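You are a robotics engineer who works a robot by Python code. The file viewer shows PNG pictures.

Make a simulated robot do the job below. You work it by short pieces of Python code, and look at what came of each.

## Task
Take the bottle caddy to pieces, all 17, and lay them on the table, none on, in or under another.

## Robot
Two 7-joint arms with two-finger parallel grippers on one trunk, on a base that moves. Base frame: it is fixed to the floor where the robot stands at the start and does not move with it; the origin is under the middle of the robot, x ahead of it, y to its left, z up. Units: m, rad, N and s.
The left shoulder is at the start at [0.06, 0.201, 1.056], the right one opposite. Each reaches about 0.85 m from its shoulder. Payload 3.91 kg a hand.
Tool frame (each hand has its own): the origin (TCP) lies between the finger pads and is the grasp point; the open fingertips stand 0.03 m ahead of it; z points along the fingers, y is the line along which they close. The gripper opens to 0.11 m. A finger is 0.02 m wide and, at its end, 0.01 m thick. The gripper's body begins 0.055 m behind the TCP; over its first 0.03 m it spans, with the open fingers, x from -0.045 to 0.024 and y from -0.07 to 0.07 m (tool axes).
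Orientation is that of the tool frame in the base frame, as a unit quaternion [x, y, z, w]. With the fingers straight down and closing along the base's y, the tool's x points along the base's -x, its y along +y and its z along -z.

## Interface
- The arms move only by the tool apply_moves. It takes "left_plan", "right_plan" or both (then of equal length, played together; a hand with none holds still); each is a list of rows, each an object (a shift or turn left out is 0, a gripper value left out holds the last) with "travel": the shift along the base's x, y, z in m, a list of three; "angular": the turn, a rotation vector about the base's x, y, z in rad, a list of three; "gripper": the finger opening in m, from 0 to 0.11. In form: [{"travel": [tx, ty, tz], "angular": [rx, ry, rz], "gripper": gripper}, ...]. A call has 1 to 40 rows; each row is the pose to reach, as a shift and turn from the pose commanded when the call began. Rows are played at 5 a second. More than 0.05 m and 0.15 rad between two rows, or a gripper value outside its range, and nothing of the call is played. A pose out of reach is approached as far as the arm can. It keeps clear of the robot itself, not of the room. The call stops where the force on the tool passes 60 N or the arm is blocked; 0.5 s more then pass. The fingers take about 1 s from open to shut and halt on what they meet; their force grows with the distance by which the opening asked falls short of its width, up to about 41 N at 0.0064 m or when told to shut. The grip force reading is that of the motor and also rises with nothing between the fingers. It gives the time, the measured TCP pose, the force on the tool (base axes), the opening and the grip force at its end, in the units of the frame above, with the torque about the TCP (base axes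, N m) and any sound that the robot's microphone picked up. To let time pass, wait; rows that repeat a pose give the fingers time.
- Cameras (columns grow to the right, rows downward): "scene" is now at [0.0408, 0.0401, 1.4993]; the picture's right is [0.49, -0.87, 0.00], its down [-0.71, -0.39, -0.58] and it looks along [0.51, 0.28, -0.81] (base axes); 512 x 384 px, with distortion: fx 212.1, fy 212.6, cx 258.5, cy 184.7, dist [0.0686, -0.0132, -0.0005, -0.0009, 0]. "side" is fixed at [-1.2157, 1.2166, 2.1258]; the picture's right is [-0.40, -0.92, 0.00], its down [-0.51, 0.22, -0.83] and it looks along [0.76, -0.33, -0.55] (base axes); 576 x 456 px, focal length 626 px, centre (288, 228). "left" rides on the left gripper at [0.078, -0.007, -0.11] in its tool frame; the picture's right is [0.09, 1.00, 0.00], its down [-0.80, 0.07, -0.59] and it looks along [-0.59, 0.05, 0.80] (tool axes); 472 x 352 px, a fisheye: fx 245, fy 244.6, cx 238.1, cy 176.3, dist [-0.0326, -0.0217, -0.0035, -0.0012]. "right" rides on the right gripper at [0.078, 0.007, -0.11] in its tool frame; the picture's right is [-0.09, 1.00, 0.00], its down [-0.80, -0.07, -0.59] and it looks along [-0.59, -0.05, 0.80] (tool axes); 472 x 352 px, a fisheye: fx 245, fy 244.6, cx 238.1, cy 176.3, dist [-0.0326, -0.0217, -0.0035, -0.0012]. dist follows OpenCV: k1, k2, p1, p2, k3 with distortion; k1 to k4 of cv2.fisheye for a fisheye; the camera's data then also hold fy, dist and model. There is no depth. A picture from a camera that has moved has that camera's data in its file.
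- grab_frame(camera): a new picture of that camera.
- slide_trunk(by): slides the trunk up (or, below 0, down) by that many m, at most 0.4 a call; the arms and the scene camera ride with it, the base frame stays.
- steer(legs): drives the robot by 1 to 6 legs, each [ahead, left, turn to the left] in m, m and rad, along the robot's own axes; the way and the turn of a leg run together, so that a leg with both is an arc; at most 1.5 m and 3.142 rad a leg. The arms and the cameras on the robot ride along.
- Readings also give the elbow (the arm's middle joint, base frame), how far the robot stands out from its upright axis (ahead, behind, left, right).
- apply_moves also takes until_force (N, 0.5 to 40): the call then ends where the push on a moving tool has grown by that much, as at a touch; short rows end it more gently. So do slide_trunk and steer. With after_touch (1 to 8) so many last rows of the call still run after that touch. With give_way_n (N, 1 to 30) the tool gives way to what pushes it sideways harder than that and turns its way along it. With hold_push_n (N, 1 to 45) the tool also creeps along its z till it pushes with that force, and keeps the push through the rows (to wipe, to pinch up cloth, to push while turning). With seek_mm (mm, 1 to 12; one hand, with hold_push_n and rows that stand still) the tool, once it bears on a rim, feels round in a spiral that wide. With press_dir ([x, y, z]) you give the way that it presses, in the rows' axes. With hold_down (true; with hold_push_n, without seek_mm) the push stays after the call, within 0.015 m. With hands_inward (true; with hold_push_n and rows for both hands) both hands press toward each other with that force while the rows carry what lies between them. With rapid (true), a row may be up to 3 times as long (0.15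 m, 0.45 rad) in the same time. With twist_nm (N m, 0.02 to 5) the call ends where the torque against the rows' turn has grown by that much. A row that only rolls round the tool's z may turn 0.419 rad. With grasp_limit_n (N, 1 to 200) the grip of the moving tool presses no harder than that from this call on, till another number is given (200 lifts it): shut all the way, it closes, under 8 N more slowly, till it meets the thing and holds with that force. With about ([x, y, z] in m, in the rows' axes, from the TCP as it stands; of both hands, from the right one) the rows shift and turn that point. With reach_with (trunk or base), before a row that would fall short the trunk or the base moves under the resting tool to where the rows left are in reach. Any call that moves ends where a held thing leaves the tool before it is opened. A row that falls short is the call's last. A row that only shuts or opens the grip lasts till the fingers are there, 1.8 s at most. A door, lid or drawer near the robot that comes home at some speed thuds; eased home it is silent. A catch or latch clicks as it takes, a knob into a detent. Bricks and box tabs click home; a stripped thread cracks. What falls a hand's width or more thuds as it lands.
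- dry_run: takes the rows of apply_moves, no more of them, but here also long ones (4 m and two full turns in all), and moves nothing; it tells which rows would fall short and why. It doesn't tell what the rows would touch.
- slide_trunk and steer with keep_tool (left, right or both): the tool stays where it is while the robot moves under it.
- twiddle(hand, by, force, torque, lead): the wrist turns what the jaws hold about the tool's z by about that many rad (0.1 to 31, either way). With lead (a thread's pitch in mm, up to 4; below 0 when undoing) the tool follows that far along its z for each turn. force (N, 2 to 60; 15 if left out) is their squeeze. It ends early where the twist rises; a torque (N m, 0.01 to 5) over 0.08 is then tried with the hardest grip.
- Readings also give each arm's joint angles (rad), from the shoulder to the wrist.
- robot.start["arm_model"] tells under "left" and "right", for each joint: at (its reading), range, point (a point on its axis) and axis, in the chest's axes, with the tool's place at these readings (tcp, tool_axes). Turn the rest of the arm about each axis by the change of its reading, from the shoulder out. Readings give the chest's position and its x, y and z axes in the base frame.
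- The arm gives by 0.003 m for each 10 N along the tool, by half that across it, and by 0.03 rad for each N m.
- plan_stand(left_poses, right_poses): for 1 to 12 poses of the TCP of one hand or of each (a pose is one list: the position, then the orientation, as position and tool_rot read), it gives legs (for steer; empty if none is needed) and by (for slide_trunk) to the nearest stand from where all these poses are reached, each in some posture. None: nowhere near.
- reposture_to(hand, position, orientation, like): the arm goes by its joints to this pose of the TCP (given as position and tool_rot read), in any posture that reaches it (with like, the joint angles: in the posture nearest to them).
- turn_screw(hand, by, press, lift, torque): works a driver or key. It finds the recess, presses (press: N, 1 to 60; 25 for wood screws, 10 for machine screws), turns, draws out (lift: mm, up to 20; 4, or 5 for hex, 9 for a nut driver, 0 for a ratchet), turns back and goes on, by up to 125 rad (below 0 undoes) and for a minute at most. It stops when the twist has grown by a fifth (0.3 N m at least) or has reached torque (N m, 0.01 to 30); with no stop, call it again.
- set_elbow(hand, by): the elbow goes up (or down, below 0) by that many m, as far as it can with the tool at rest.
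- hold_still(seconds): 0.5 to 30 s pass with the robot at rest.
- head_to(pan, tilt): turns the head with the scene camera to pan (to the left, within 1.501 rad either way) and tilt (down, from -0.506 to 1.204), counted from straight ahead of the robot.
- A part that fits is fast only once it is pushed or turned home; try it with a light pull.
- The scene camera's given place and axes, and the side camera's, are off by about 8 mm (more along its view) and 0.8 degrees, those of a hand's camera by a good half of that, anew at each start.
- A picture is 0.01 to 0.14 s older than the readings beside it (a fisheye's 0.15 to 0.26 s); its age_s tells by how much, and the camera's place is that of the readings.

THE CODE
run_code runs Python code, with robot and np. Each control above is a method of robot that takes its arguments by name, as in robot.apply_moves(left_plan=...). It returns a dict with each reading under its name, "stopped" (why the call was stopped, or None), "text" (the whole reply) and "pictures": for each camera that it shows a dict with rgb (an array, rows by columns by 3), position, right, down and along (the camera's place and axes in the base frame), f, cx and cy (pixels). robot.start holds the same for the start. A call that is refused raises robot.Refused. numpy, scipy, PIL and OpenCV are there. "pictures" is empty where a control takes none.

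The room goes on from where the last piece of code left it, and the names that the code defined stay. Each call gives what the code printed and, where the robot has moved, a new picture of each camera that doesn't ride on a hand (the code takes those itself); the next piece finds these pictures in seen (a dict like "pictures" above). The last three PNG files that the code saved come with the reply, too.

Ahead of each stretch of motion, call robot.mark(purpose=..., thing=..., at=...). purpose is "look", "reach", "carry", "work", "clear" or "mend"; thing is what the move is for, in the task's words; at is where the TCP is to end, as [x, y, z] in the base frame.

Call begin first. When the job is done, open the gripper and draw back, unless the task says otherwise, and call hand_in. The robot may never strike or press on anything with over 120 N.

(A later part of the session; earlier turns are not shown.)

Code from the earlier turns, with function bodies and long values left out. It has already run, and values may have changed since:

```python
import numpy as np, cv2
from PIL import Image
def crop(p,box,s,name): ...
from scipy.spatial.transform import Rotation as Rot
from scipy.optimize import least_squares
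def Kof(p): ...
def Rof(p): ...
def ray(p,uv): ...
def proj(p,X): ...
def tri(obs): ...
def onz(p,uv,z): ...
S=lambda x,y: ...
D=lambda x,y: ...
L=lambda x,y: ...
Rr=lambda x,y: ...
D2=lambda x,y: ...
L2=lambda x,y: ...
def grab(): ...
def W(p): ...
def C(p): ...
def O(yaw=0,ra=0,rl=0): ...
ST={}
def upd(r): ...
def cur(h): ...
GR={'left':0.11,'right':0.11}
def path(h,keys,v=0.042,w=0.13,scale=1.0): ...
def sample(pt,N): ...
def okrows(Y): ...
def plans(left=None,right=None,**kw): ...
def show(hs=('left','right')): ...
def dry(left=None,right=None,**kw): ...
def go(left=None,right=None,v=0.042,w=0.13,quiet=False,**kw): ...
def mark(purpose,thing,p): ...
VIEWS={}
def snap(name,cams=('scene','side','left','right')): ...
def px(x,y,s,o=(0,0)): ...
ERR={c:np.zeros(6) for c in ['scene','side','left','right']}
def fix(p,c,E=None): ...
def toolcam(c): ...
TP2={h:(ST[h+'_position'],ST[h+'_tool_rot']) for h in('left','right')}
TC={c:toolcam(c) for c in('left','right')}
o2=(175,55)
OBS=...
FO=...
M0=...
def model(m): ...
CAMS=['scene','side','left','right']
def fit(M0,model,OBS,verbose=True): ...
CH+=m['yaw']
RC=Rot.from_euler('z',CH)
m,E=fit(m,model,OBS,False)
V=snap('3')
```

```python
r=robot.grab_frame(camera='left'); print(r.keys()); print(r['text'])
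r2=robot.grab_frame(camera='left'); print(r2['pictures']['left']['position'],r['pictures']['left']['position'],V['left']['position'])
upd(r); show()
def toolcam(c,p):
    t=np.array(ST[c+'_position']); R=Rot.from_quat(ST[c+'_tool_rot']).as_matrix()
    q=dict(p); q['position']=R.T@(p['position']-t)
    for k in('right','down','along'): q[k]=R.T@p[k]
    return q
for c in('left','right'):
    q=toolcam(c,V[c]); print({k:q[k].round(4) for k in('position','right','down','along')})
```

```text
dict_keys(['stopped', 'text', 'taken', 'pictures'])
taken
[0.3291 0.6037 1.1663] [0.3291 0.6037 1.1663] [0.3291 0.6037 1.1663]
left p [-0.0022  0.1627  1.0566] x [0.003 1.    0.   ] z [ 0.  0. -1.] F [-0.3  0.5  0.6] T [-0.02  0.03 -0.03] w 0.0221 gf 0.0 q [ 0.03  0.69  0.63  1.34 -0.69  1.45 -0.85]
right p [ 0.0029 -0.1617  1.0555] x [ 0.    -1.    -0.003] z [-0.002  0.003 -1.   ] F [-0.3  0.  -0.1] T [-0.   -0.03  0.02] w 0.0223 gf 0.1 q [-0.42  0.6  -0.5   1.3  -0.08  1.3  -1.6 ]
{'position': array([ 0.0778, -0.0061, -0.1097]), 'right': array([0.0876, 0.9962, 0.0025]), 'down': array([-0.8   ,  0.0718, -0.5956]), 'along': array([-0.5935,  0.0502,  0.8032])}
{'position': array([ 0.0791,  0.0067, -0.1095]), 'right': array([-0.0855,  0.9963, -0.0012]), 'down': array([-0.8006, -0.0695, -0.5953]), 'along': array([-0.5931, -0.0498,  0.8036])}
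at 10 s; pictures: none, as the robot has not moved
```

```python
for c,s in(('left',1),('right',-1)):
    TC[c]=dict(TC[c],position=np.array([0.078,-0.007*s,-0.11]),right=np.array([0.088*s,0.9961,0]),down=np.array([-0.8005,0.0707*s,-0.5951]),along=np.array([-0.5928,0.0524*s,0.8036]))
def campose(c,p):
    R=Rof(p).T@Rof(TC[c]); t=p['position']-R@TC[c]['position']
    return C(t),RC.inv()*Rot.from_matrix(R)
def meas(h): return C(ST[h+'_position']),RC.inv()*Rot.from_quat(ST[h+'_tool_rot'])
def blend(A,B,k): return A[0]+k*(B[0]-A[0]),Rot.from_rotvec(k*(B[1]*A[1].inv()).as_rotvec())*A[1]
EST={h:blend(meas(h),campose(h,V[h]),0.5) for h in('left','right')}
def cur(h): return EST[h][0].copy(),EST[h][1]
def go(left=None,right=None,v=0.042,w=0.13,quiet=False,**kw):
    pl,N=plans(left,right,v=v,w=w)
    assert N<=40,N
    r=upd(robot.apply_moves(**pl,**kw))
    for h in('left','right'):
        pred=EST[h]
        if h+'_plan' in pl:
            row=pl[h+'_plan'][-1]; GR[h]=row['gripper']
            pred=(pred[0]+RC.inv().apply(row['travel']),Rot.from_rotvec(RC.inv().apply(row['angular']))*pred[1])
        ms=meas(h); e=np.linalg.norm(ms[0]-pred[0]); er=(ms[1]*pred[1].inv()).magnitude()
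        if h+'_plan' in pl and (r['stopped'] or e>0.005 or er>0.03):
            if not r['stopped']: print('!!',h,'off by',(ms[0]-pred[0]).round(4),round(er,3))
            EST[h]=ms
        else: EST[h]=blend(pred,ms,0.3)
    extra=[l for l in r['text'].split('\n') if not l.startswith(('left','right','time','trunk','robot x','stands','chest','head'))]
    print('t',r['time'],N,'rows; stopped:',r['stopped'],extra)
    if not quiet: show([h for h in('left','right') if h+'_plan' in pl])
    return r
def snap(name,cams=('scene','side','left','right')):
    d={}
    for c in cams:
        d[c]=robot.grab_frame(camera=c)['pictures'][c]
        if c in EST:
            EST[c]=blend(EST[c],campose(c,d[c]),0.25)
            R=(RC*EST[c][1]).as_matrix(); q=dict(d[c]); q['position']=W(EST[c][0])+R@TC[c]['position']
            for k in('right','down','along'): q[k]=R@TC[c][k]
            d[c]=q
    VIEWS[name]=d; return d
o3=(185,90)
OBS+=[('3','left','pLo',px(510,400,9,o3)),('3','left','pLi',px(465,885,9,o3)),('3','right','pRo',px(458,393,9,o3)),('3','right','pRi',px(512,905,9,o3))]
FO+=[('left',-0.011,px(315,380,9,o3)),('left',0.011,px(635,410,9,o3)),('right',-0.011,px(290,420,9,o3)),('right',0.011,px(638,385,9,o3))]
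m,E=fit(m,model,OBS); ERR.update(E); show()
def hit(v,c,uv,**pl):
    p=fix(VIEWS[v][c],c); o=C(p['position']); d=RC.inv().apply(ray(p,uv))
    (k,val),=pl.items(); i='alz'.index(k); return (o+d*(val-o[i])/d[i]).round(4)
for c,pts in(('left',[(360,455),(345,585),(380,745),(385,825)]),('right',[(350,468),(590,445),(590,580),(360,770),(620,750),(375,848),(625,828)])):
    for q in pts: print(c,q,hit('3',c,px(*q,9,o3),z=m['zh']),hit('3',c,px(*q,9,o3),z=m['zh']+0.02))
```

```text
{'a': (-0.0001, 0.0006), 'l': (-0.0005, 0.0006), 'yaw': (0.0002, 0.0018), 'zt': (0.7463, 0.0018), 'bw': (0.0467, 0.0006), 'bl': (0.1666, 0.0006), 'zb': (0.7648, 0.0017), 'hw': (0.0177, 0.0003), 'hl': (0.1609, 0.0007), 'zh': (1.0153, 0.0015), 'ha': (-0.0003, 0.0007), 'hlo': (0.0004, 0.0007), 'zp': (1.0176, 0.0013), 'pLo': (0.1675, 0.001), 'pLi': (0.12, 0.0009), 'pRo': (-0.1684, 0.001), 'pRi': (-0.1207, 0.0012), 'pLa': (0.0013, 0.0008), 'pRa': (0.0028, 0.001), 'K1a': (-0.1353, 0.0009), 'K1l': (-0.3002, 0.0011), 'K2a': (0.1988, 0.0015), 'K2l': (-0.2049, 0.0013), 'K3a': (0.2947, 0.0019), 'K3l': (0.3151, 0.0015), 'Q1a': (0.1968, 0.0019), 'Q1l': (0.3373, 0.0012), 'Q1z': (0.7572, 0.0027), 'Q2a': (0.1286, 0.0015), 'Q2l': (0.2495, 0.0012), 'Q2z': (0.7596, 0.0027), 'fx': (0.0093, 0.0009)}
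{'scene': array([-0.0007,  0.0037, -0.0187,  0.0113, -0.0073, -0.0005]), 'side': array([-0.0015, -0.0002,  0.0008, -0.0024,  0.0045,  0.0027]), 'left': array([ 0.0024, -0.0016, -0.0004,  0.0063,  0.0065,  0.0053]), 'right': array([ 0.0016, -0.0016,  0.0068, -0.0056,  0.0072, -0.0001])}
rms 0.5459511300436306 [(('2', 'scene', 'bNL'), [-0.2, 1.0]), (('2', 'scene', 'hNR'), [0.2, 1.4]), (('2', 'scene', 'hNL'), [-0.7, 1.2]), (('2', 'left', 'pLo'), [0.3, -1.1]), (('1', 'right', 'pLo'), [-1.1, -0.5]), (('2', 'right', 'pRo'), [-2.7, -2.5]), (('2', 'right', 'pRi'), [-1.9, -1.3]), (('right', 0.011), [-1.7, 0.7])]
left p [-0.0019  0.1625  1.0565] x [ 0.003  1.    -0.   ] z [-0.001 -0.    -1.   ] F [-0.3  0.5  0.6] T [-0.02  0.03 -0.03] w 0.0221 gf 0.0 q [ 0.03  0.69  0.63  1.34 -0.69  1.45 -0.85]
right p [ 0.0029 -0.1622  1.0552] x [ 0.001 -1.    -0.003] z [-0.003  0.003 -1.   ] F [-0.3  0.  -0.1] T [-0.   -0.03  0.02] w 0.0223 gf 0.1 q [-0.42  0.6  -0.5   1.3  -0.08  1.3  -1.6 ]
left (360, 455) [-0.01    0.1602  1.0153] [-0.0094  0.1711  1.0353]
left (345, 585) [-0.0105  0.1482  1.0153] [-0.0099  0.1607  1.0353]
left (380, 745) [-0.0068  0.1325  1.0153] [-0.0066  0.1471  1.0353]
left (385, 825) [-0.0058  0.124   1.0153] [-0.0058  0.1397  1.0353]
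right (350, 468) [ 0.0119 -0.1626  1.0153] [ 0.0095 -0.1732  1.0353]
right (590, 445) [-0.0058 -0.163   1.0153] [-0.0057 -0.1735  1.0353]
right (590, 580) [-0.0051 -0.1514  1.0153] [-0.0051 -0.1636  1.0353]
right (360, 770) [ 0.0144 -0.1353  1.0153] [ 0.0117 -0.1496  1.0353]
right (620, 750) [-0.0065 -0.1354  1.0153] [-0.0063 -0.1498  1.0353]
right (375, 848) [ 0.0142 -0.1272  1.0153] [ 0.0115 -0.1427  1.0353]
right (625, 828) [-0.0065 -0.1275  1.0153] [-0.0063 -0.143   1.0353]
at 10 s; pictures: none, as the robot has not moved
```

```python
go([dict(p=[0.0005,0.163,1.050],n=1),dict(p=[0.0005,0.163,1.041],n=3)],[dict(p=[0.0025,-0.1638,1.050],n=1),dict(p=[0.0025,-0.1638,1.041],n=3)],until_force=2.0)
V=snap('4',('left','right'))
crop(V['left'],(185,90,295,200),9,'a.png')
crop(V['right'],(185,90,295,200),9,'b.png')
show()
```

```text
t 11.3 4 rows; stopped: stopped in row 4 (left hand): the force on the tool changed by as much as was asked; the commanded pose now lies on the row's line, as far along as the tool got ["stopped in row 4 (left hand): the force on the tool changed by as much as was asked; the commanded pose now lies on the row's line, as far along as the tool got"]
left p [-8.0000e-04  1.6250e-01  1.0475e+00] x [0.003 1.    0.   ] z [ 0.  0. -1.] F [-0.6 -0.3  0.5] T [ 0.01  0.02 -0.01] w 0.0221 gf 0.0 q [ 0.04  0.7   0.62  1.34 -0.7   1.43 -0.85]
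right p [ 0.0011 -0.1628  1.047 ] x [ 0.    -1.    -0.004] z [-0.     0.004 -1.   ] F [ 0.2 -0.6  0.5] T [-0.    0.02 -0.02] w 0.0223 gf 0.0 q [-0.41  0.6  -0.5   1.32 -0.08  1.28 -1.6 ]
left p [-5.0000e-04  1.6280e-01  1.0473e+00] x [ 0.002  1.    -0.   ] z [-0. -0. -1.] F [-0.6 -0.3  0.5] T [ 0.01  0.02 -0.01] w 0.0221 gf 0.0 q [ 0.04  0.7   0.62  1.34 -0.7   1.43 -0.85]
right p [ 1.0000e-03 -1.6300e-01  1.0471e+00] x [ 0.    -1.    -0.004] z [-0.001  0.004 -1.   ] F [ 0.2 -0.6  0.5] T [-0.    0.02 -0.02] w 0.0223 gf 0.0 q [-0.41  0.6  -0.5   1.32 -0.08  1.28 -1.6 ]
at 11 s; pictures: scene, side, a.png, b.png
```

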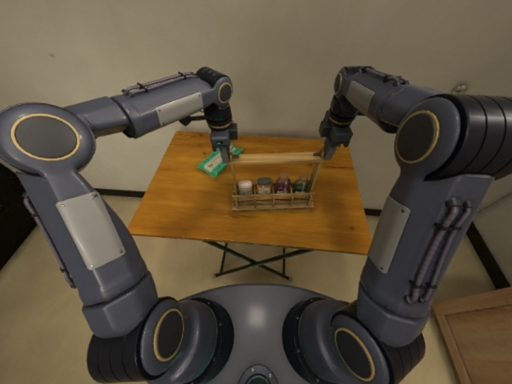

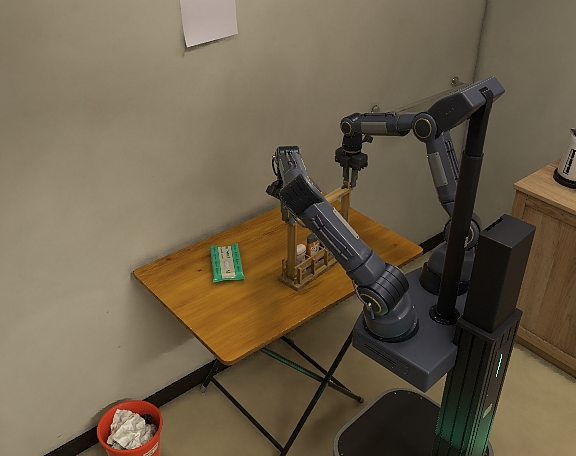

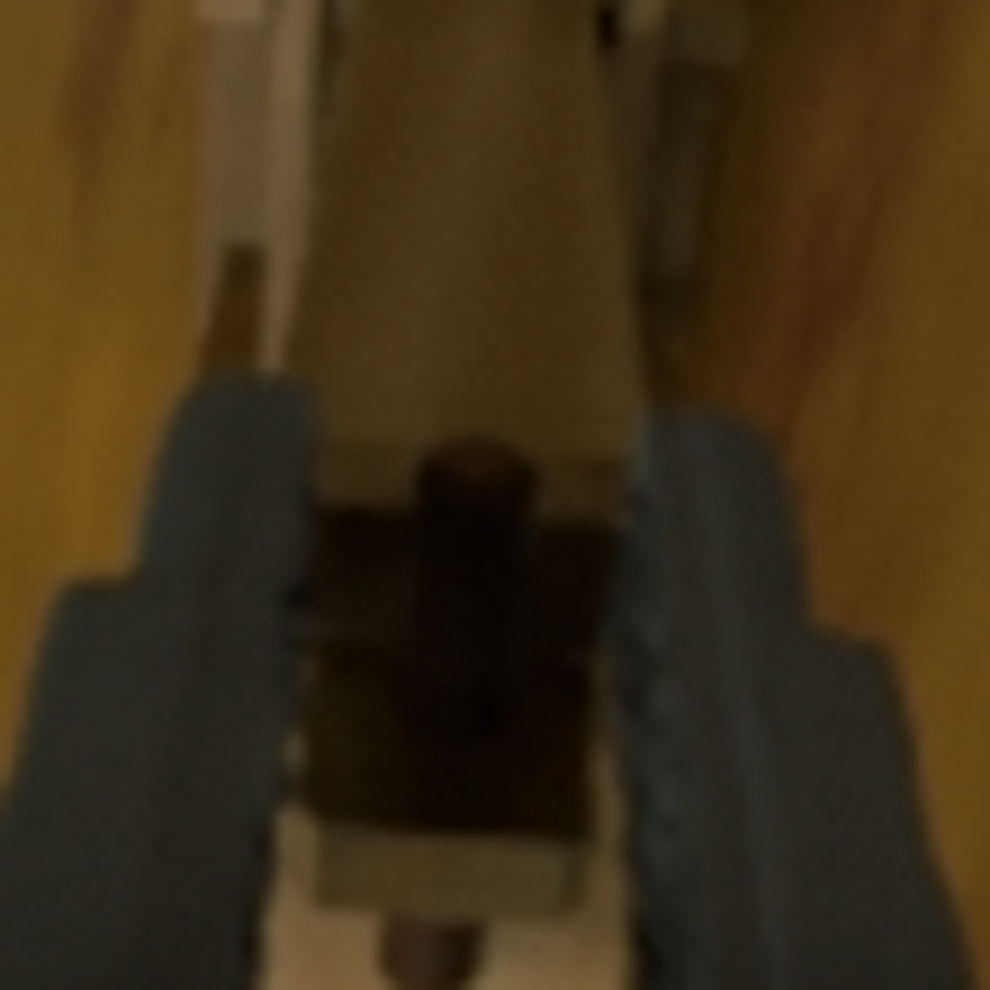

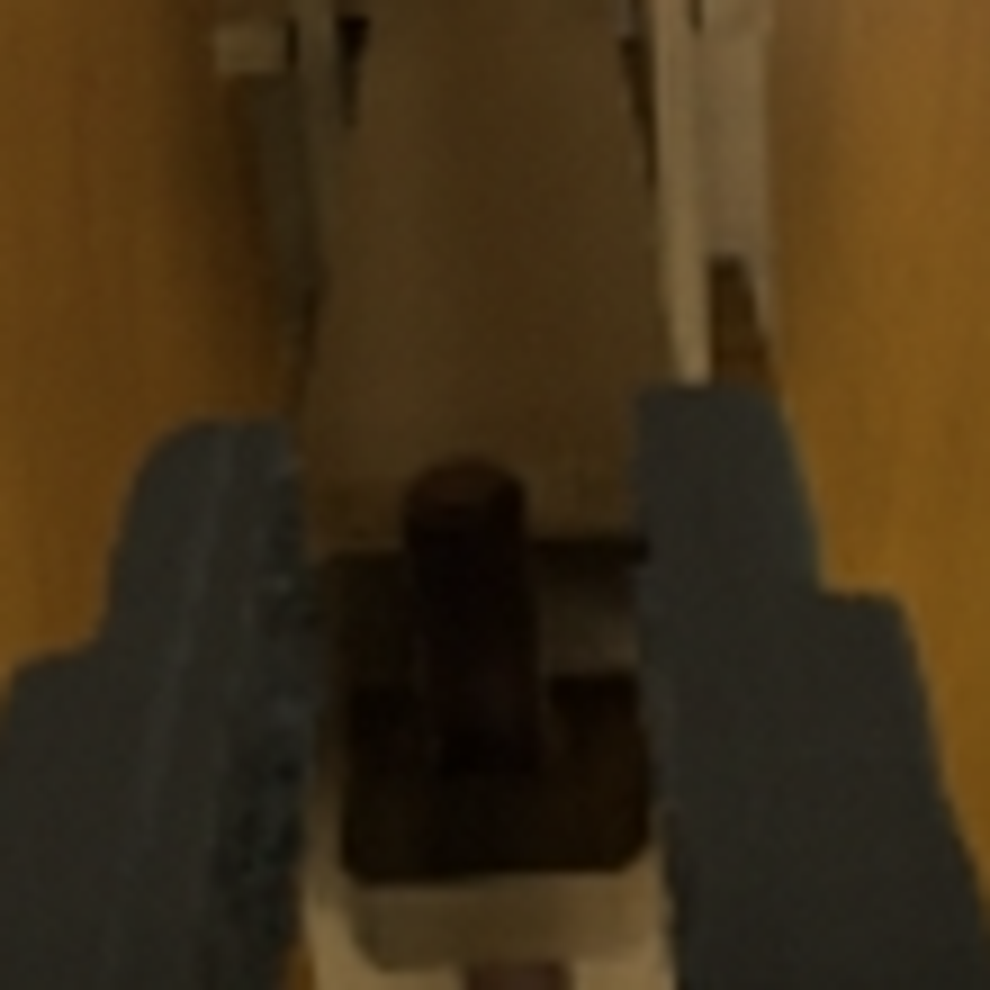

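```python
mark('work','pins of the bottle caddy',[0,0.203,1.047])
go([dict(g=0.0,n=1)],[dict(g=0.0,n=1)],grasp_limit_n=30)
if 0.003<ST['left_grip_width']<0.011 and 0.003<ST['right_grip_width']<0.011:
    go([dict(d=[0,0.038,0],n=5)],[dict(d=[0,-0.038,0],n=5)],until_force=15)
V=snap('5',('left','right','scene'))
crop(V['left'],(175,90,305,220),8,'a.png')
crop(V['right'],(175,90,305,220),8,'b.png')
crop(V['scene'],(195,120,355,220),7,'c.png')
```

```text
t 12.9 1 rows; stopped: None []
left p [-6.0000e-04  1.6260e-01  1.0474e+00] x [ 0.     1.    -0.001] z [ 0.    -0.001 -1.   ] F [-0.1 -0.2 -0.1] T [ 0.03 -0.01  0.01] w 0.0077 gf 32.6 q [ 0.04  0.7   0.62  1.35 -0.7   1.43 -0.84]
right p [ 1.0000e-03 -1.6300e-01  1.0475e+00] x [ 0.    -1.    -0.004] z [ 0.     0.004 -1.   ] F [ 1.1 -0.6  1.6] T [ 0.05 -0.   -0.02] w 0.0077 gf 32.1 q [-0.41  0.59 -0.5   1.33 -0.08  1.27 -1.6 ]
t 15.1 5 rows; stopped: None []
left p [-5.0000e-04  2.0090e-01  1.0469e+00] x [-0.001  1.    -0.001] z [ 0.    -0.001 -1.   ] F [ 0.4 -0.8  0.4] T [-0.02  0.01  0.  ] w 0.0077 gf 32.8 q [ 0.12  0.65  0.61  1.39 -0.68  1.41 -0.92]
right p [ 6.0000e-04 -2.0090e-01  1.0477e+00] x [ 0.    -1.    -0.004] z [ 0.001  0.004 -1.   ] F [ 0.6 -0.2  0.4] T [-0.01  0.    0.01] w 0.0077 gf 32.4 q [-0.34  0.58 -0.5   1.31 -0.08  1.28 -1.68]
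at 15 s; pictures: scene, side, a.png, b.png, c.png
```

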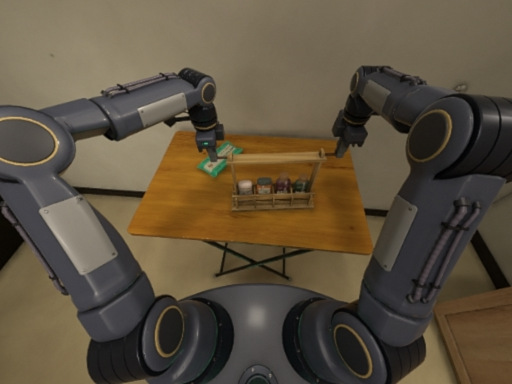

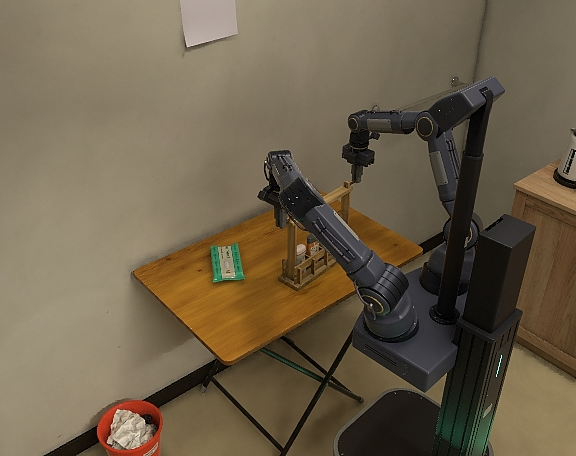

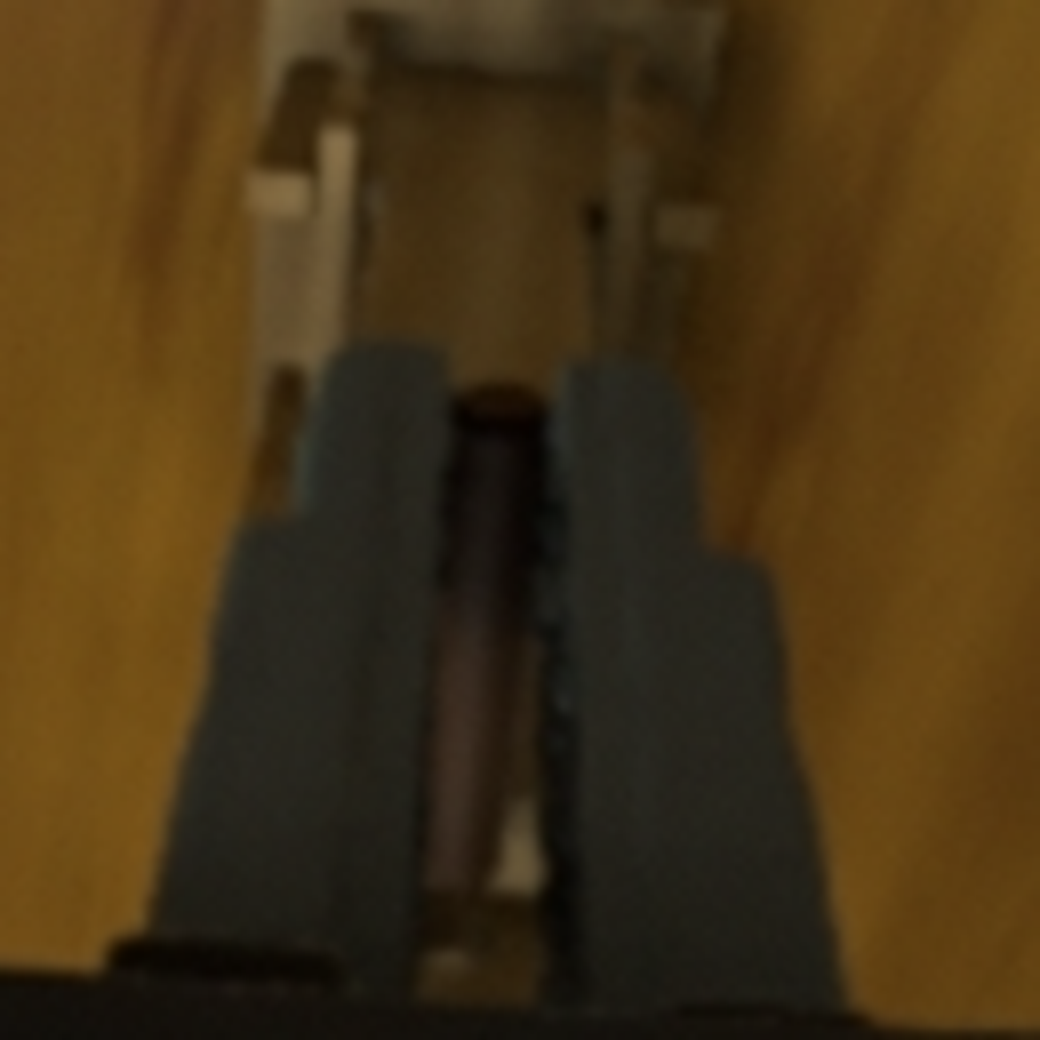

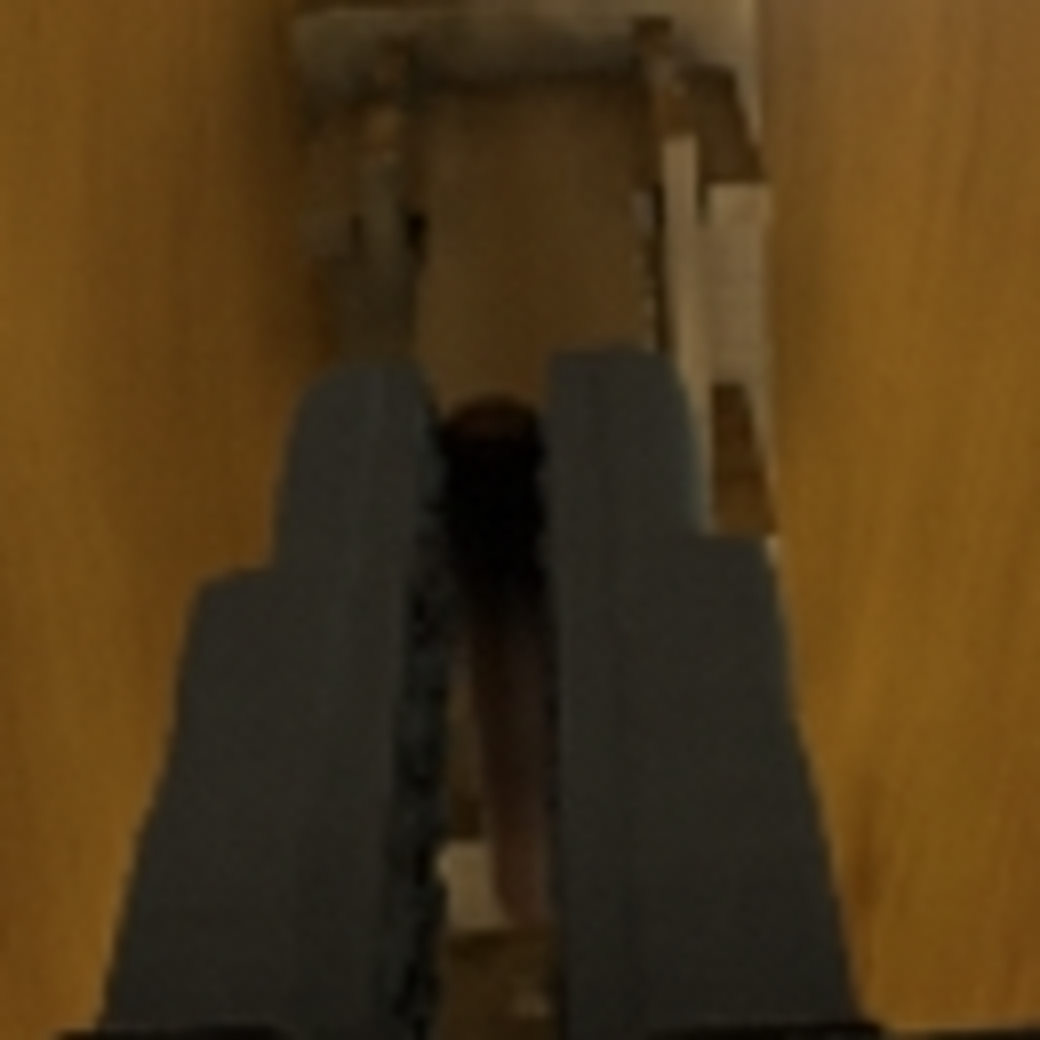

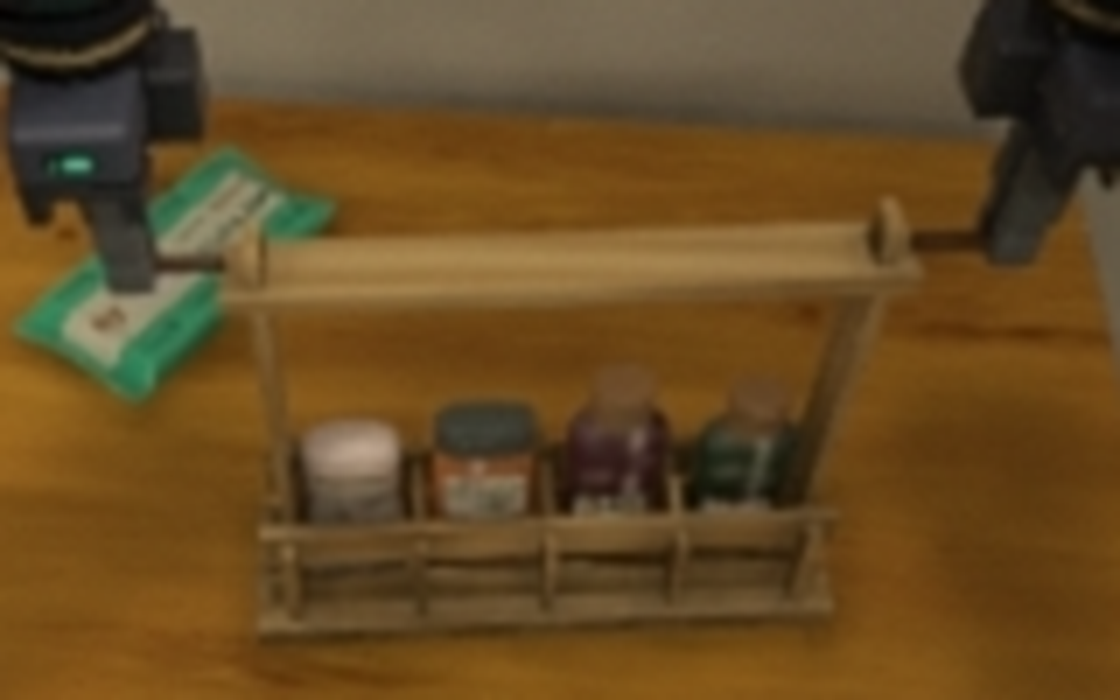

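```python
ZT=0.747
def ortho(v,c,z=None,ar=(-0.3,0.5),lr=(-0.45,0.65),res=0.001,name='a.png',grid=0.05,boxes=()):
    z=ZT if z is None else z
    p=fix(VIEWS[v][c],c); a=np.arange(ar[1],ar[0],-res); l=np.arange(lr[1],lr[0],-res)
    Lg,Ag=np.meshgrid(l,a); X=W(np.c_[Ag.ravel(),Lg.ravel(),np.full(Ag.size,z)])
    uv=proj(p,X).reshape(*Ag.shape,2).astype(np.float32)
    im=cv2.remap(p['rgb'],uv[...,0],uv[...,1],cv2.INTER_CUBIC)
    ov=im.copy()
    f=lambda A,L:(int(round((lr[1]-L)/res)),int(round((ar[1]-A)/res)))
    for A in np.arange(np.ceil(ar[0]/grid)*grid,ar[1],grid):
        cv2.line(ov,f(A,lr[0]),f(A,lr[1]),(255,255,255),1); cv2.putText(im,'%.2f'%A,(2,f(A,0)[1]-2),0,0.45,(255,255,0),1)
    for Lq in np.arange(np.ceil(lr[0]/grid)*grid,lr[1],grid):
        cv2.line(ov,f(ar[0],Lq),f(ar[1],Lq),(255,255,255),1); cv2.putText(im,'%.2f'%Lq,(f(0,Lq)[0]+2,14),0,0.45,(255,255,0),1)
    im=cv2.addWeighted(im,0.75,ov,0.25,0)
    for a0,a1,l0,l1 in boxes: cv2.rectangle(im,f(a0,l0),f(a1,l1),(0,255,255),1)
    Image.fromarray(im).save(name)
ortho('5','scene'); ortho('1','right',name='b.png')
print(C(ST['chest position']))
```

```text
[-0.52235496  0.08148625  1.0561    ]
at 15 s; pictures: a.png, b.png
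```

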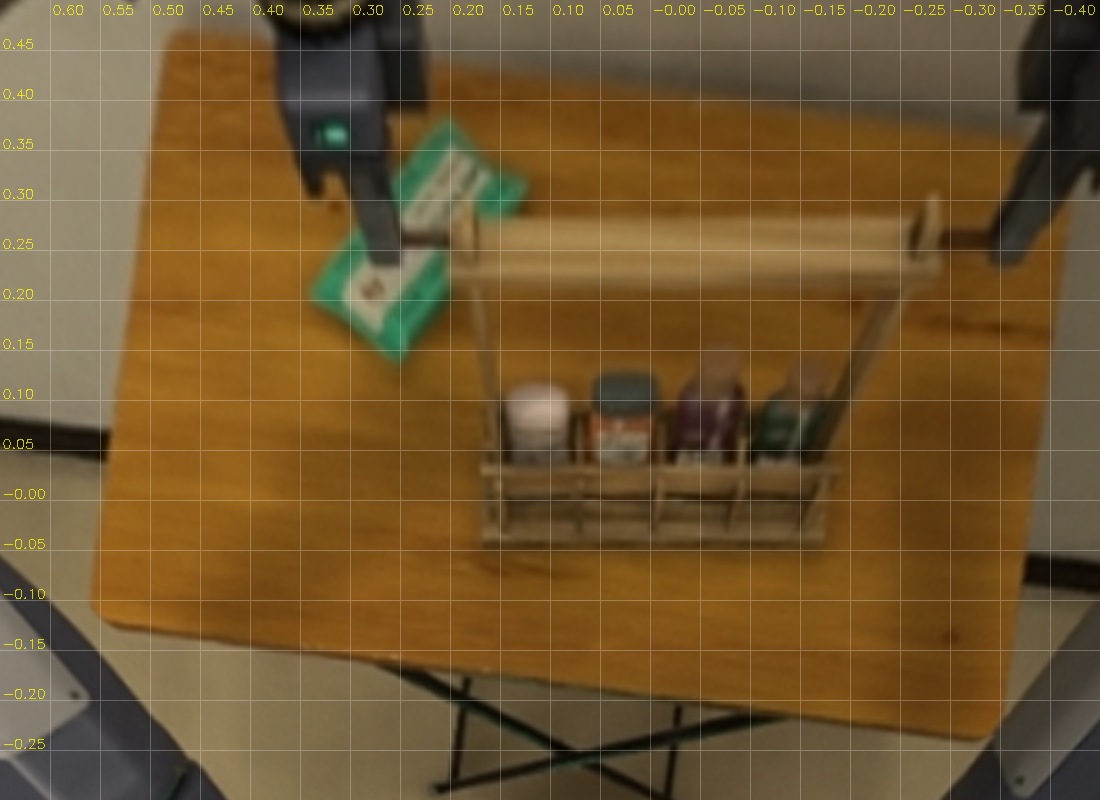

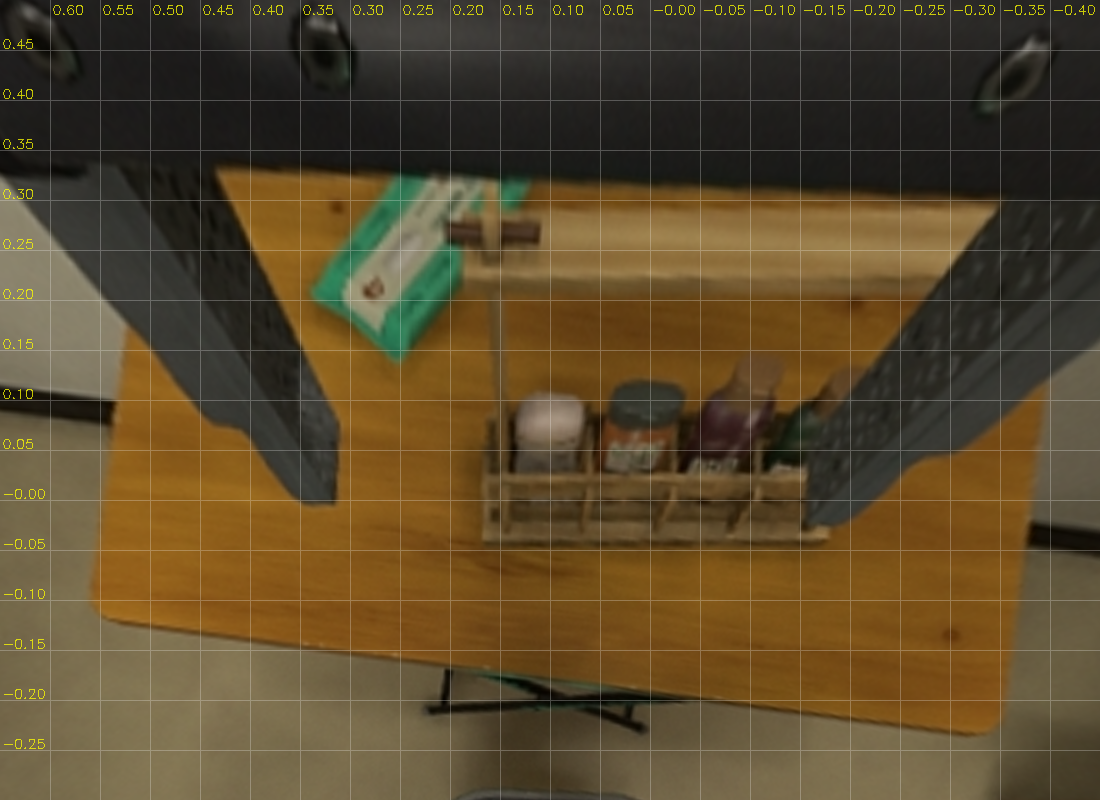

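```python
mark('carry','pins of the bottle caddy',[0.0,-0.247,0.778])
go([dict(p=[-0.025,0.243,1.0]),dict(p=[-0.09,0.247,0.789],R=O(-90))],[dict(p=[0,-0.245,1.0]),dict(p=[0,-0.247,0.789],R=O(90))])
go([dict(p=[-0.09,0.247,0.772],n=4)],[dict(p=[0,-0.247,0.772],n=4)],until_force=2.0)
V=snap('6')
crop(V['left'],(0,0,472,352),2.5,'a.png')
crop(V['right'],(0,0,472,352),2.5,'b.png')
crop(V['side'],(230,160,400,310),6,'c.png')
```

```text
t 17.6 10 rows; stopped: None []
left p [-0.0902  0.2466  0.7887] x [-0.001  1.    -0.001] z [ 0.    -0.001 -1.   ] F [ 0.1 -0.5  0.7] T [-0.   -0.03 -0.03] w 0.0077 gf 33.2 q [ 0.26  0.87  0.31  1.93 -1.1   0.66 -0.59]
right p [-0.     -0.2472  0.7893] x [ 0.    -1.     0.001] z [-0.001 -0.001 -1.   ] F [-0.  -0.3  0.4] T [ 0.01 -0.03  0.03] w 0.0077 gf 32.1 q [-0.02  0.98 -0.42  1.43  0.    0.7  -1.83]
t 18.9 4 rows; stopped: stopped in row 4 (left hand): the force on the tool changed by as much as was asked; the commanded pose now lies on the row's line, as far along as the tool got ["stopped in row 4 (left hand): the force on the tool changed by as much as was asked; the commanded pose now lies on the row's line, as far along as the tool got"]
left p [-0.09    0.2487  0.7791] x [-0.005  1.     0.   ] z [ 0.  0. -1.] F [ 0.1  0.1 -0.4] T [0. 0. 0.] w 0.0077 gf 33.1 q [ 0.26  0.88  0.3   1.93 -1.12  0.65 -0.58]
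right p [ 0.0009 -0.2474  0.7817] x [ 0.    -1.     0.004] z [-0.002 -0.004 -1.   ] F [ 0.3 -0.   0. ] T [ 0.02 -0.01 -0.02] w 0.0077 gf 32.6 q [-0.01  1.   -0.42  1.42 -0.    0.68 -1.83]
at 19 s; pictures: scene, side, a.png, b.png, c.png
```

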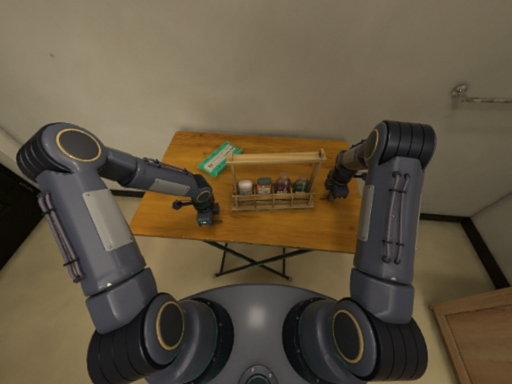

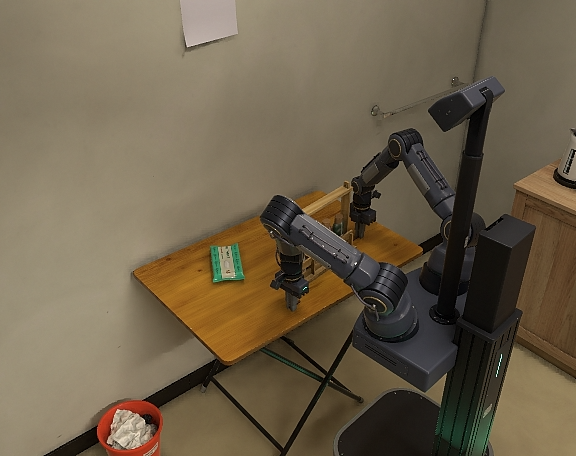

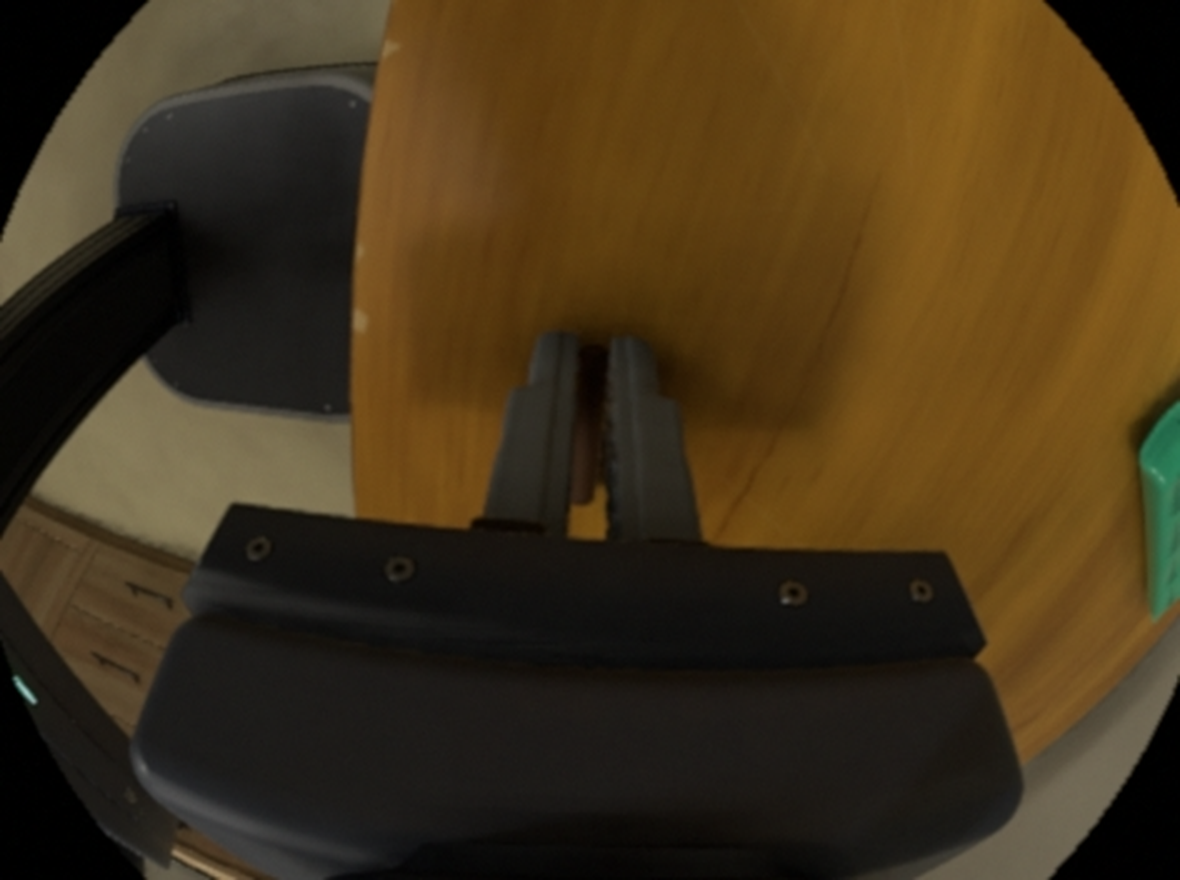

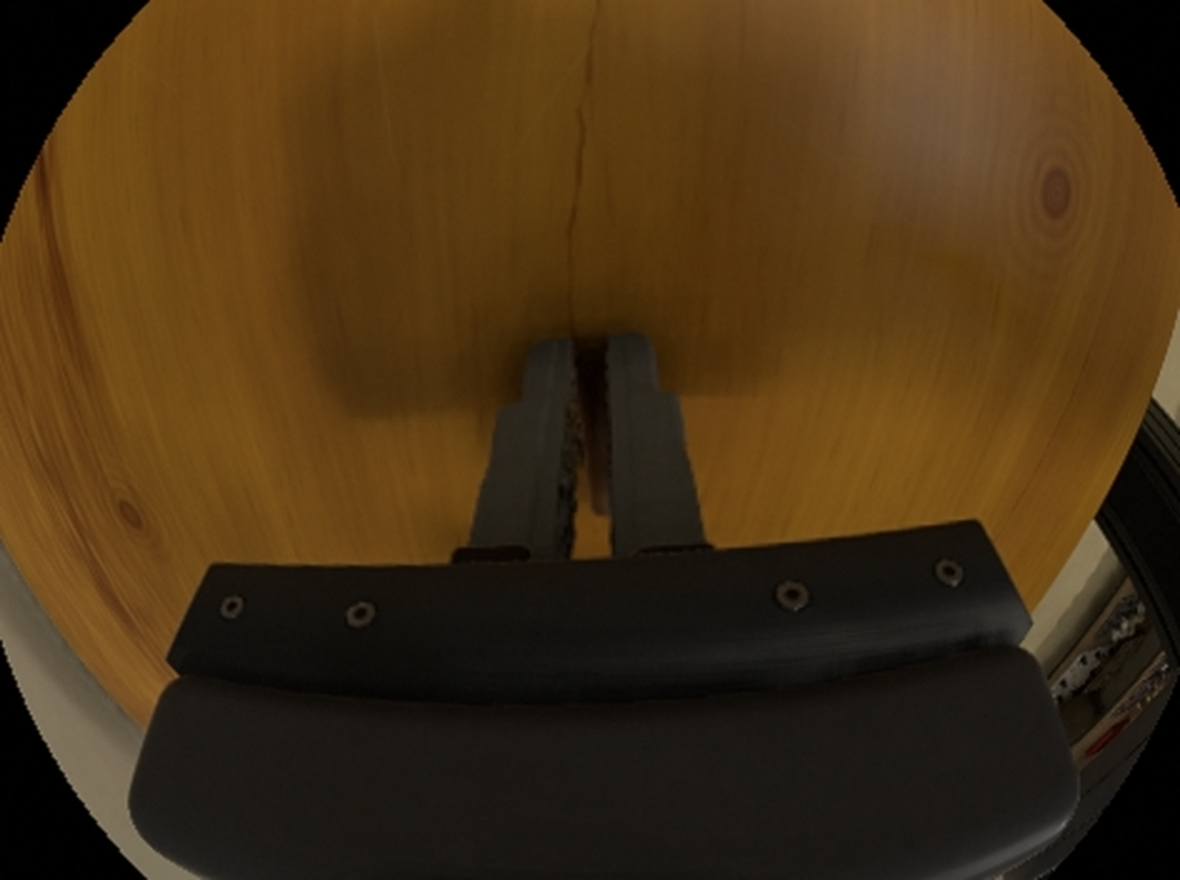

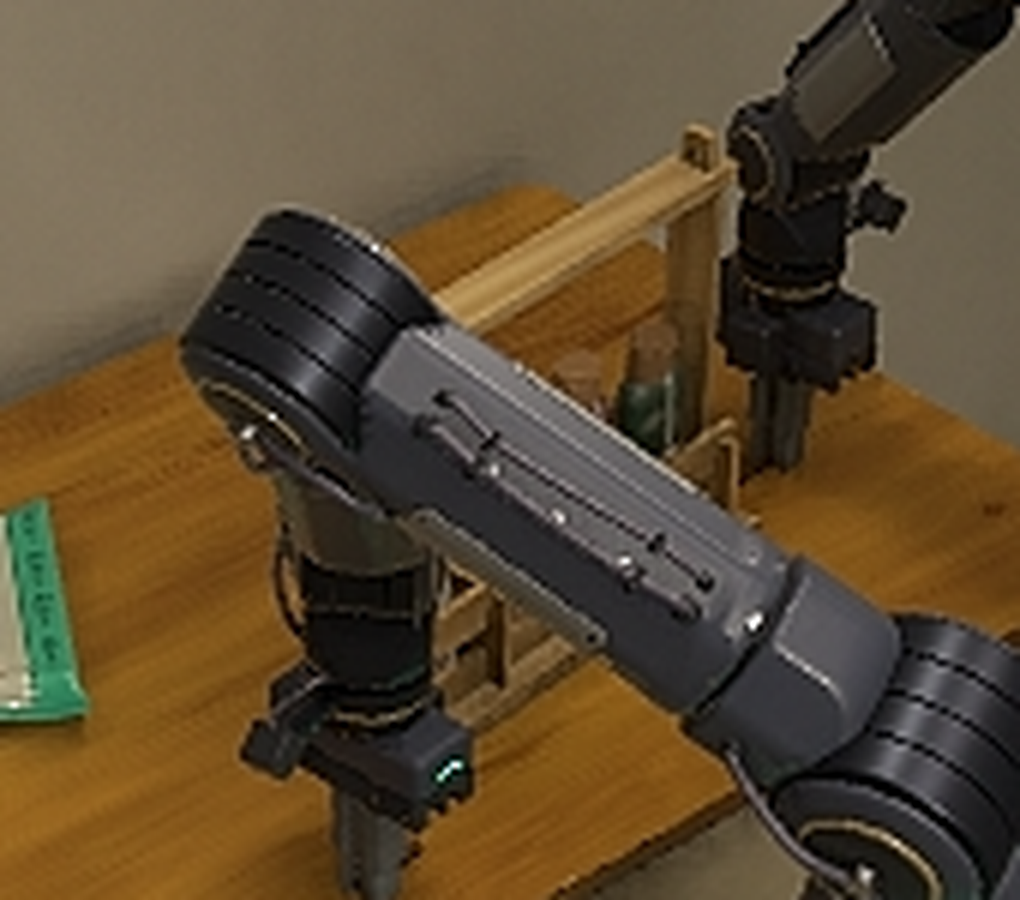

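```python
ZT=0.7485
mark('clear','pins of the bottle caddy',[0.0,-0.247,0.95])
GR['left']=GR['right']=0.008
go([dict(g=0.022,n=2)],[dict(d=[0,0,-0.0015],g=0.022,n=2)])
V=snap('7',('left','right'))
crop(V['left'],(175,110,305,230),7,'a.png')
crop(V['right'],(175,110,305,230),7,'b.png')
```

```text
t 19.8 2 rows; stopped: None []
left p [-0.0899  0.2485  0.7793] x [-0.004  1.    -0.001] z [-0.    -0.001 -1.   ] F [-0.5 -0.1  2. ] T [0.02 0.02 0.02] w 0.0217 gf 0.1 q [ 0.26  0.89  0.3   1.92 -1.12  0.65 -0.59]
right p [ 3.000e-04 -2.470e-01  7.799e-01] x [ 0.    -1.     0.005] z [ 0.    -0.005 -1.   ] F [0.2 0.5 0.7] T [ 0.03 -0.   -0.04] w 0.0216 gf 0.2 q [-0.01  0.99 -0.41  1.44 -0.    0.67 -1.83]
at 20 s; pictures: scene, side, a.png, b.png
```

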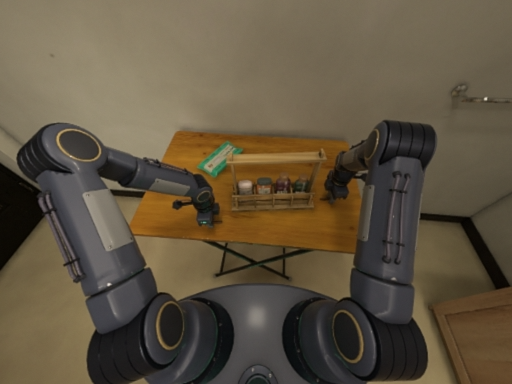

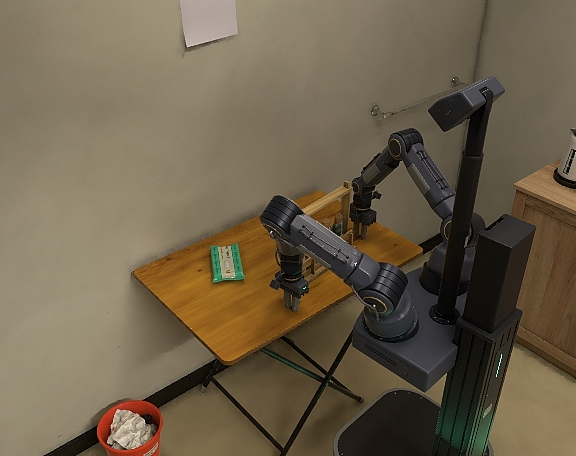

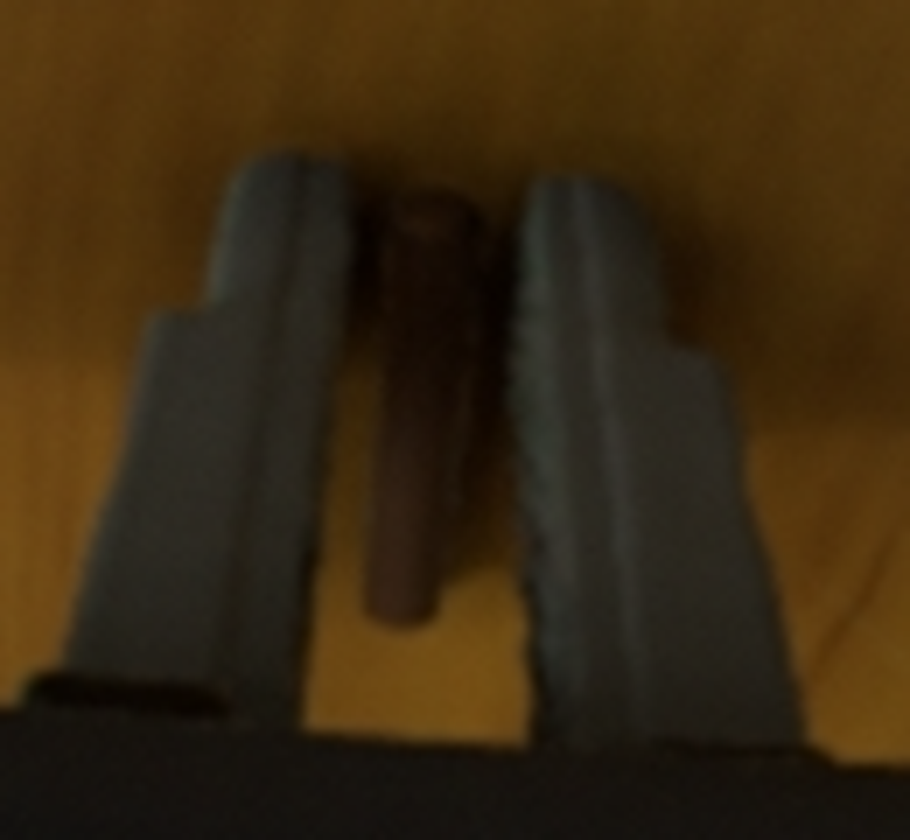

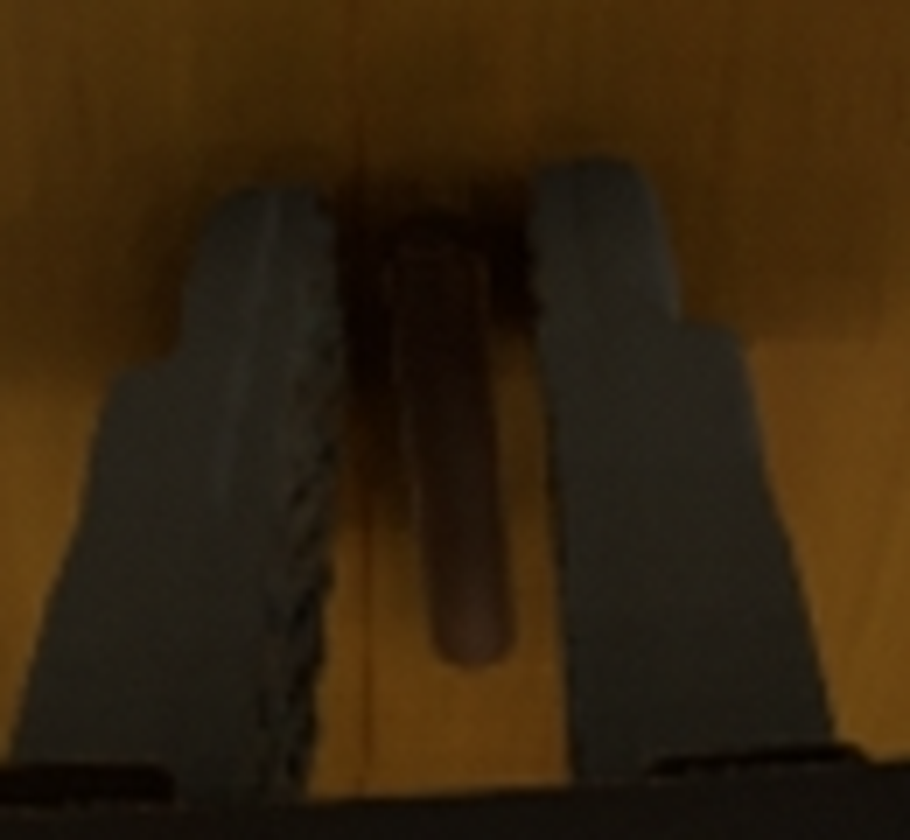

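```python
go([dict(d=[0,0,0.03]),dict(p=[-0.09,0.249,0.935],g=0.06)],[dict(d=[0,0,0.03]),dict(p=[0,-0.247,0.935],g=0.06)])
V=snap('8')
def bright(p,g=0.7): return (255*(p['rgb']/255.)**g).astype(np.uint8)
crop(bright(V['left']),(220,100,400,235),6,'a.png')
crop(bright(V['right']),(165,110,315,235),7,'b.png')
crop(V['scene'],(195,120,355,250),7,'c.png')
```

```text
t 21.4 6 rows; stopped: None []
left p [-0.0902  0.2488  0.9352] x [-0.001  1.    -0.   ] z [ 0.001 -0.    -1.   ] F [0.1 0.3 0.2] T [-0.01 -0.01 -0.02] w 0.0597 gf 0.1 q [ 0.3   0.52  0.53  1.92 -0.74  0.98 -0.86]
right p [-3.000e-04 -2.471e-01  9.353e-01] x [ 0.    -1.     0.005] z [ 0.002 -0.005 -1.   ] F [-0.1 -0.2 -0.3] T [-0.01 -0.02  0.01] w 0.0593 gf 0.0 q [-0.15  0.7  -0.47  1.42 -0.06  1.   -1.79]
at 21 s; pictures: scene, side, a.png, b.png, c.png
```

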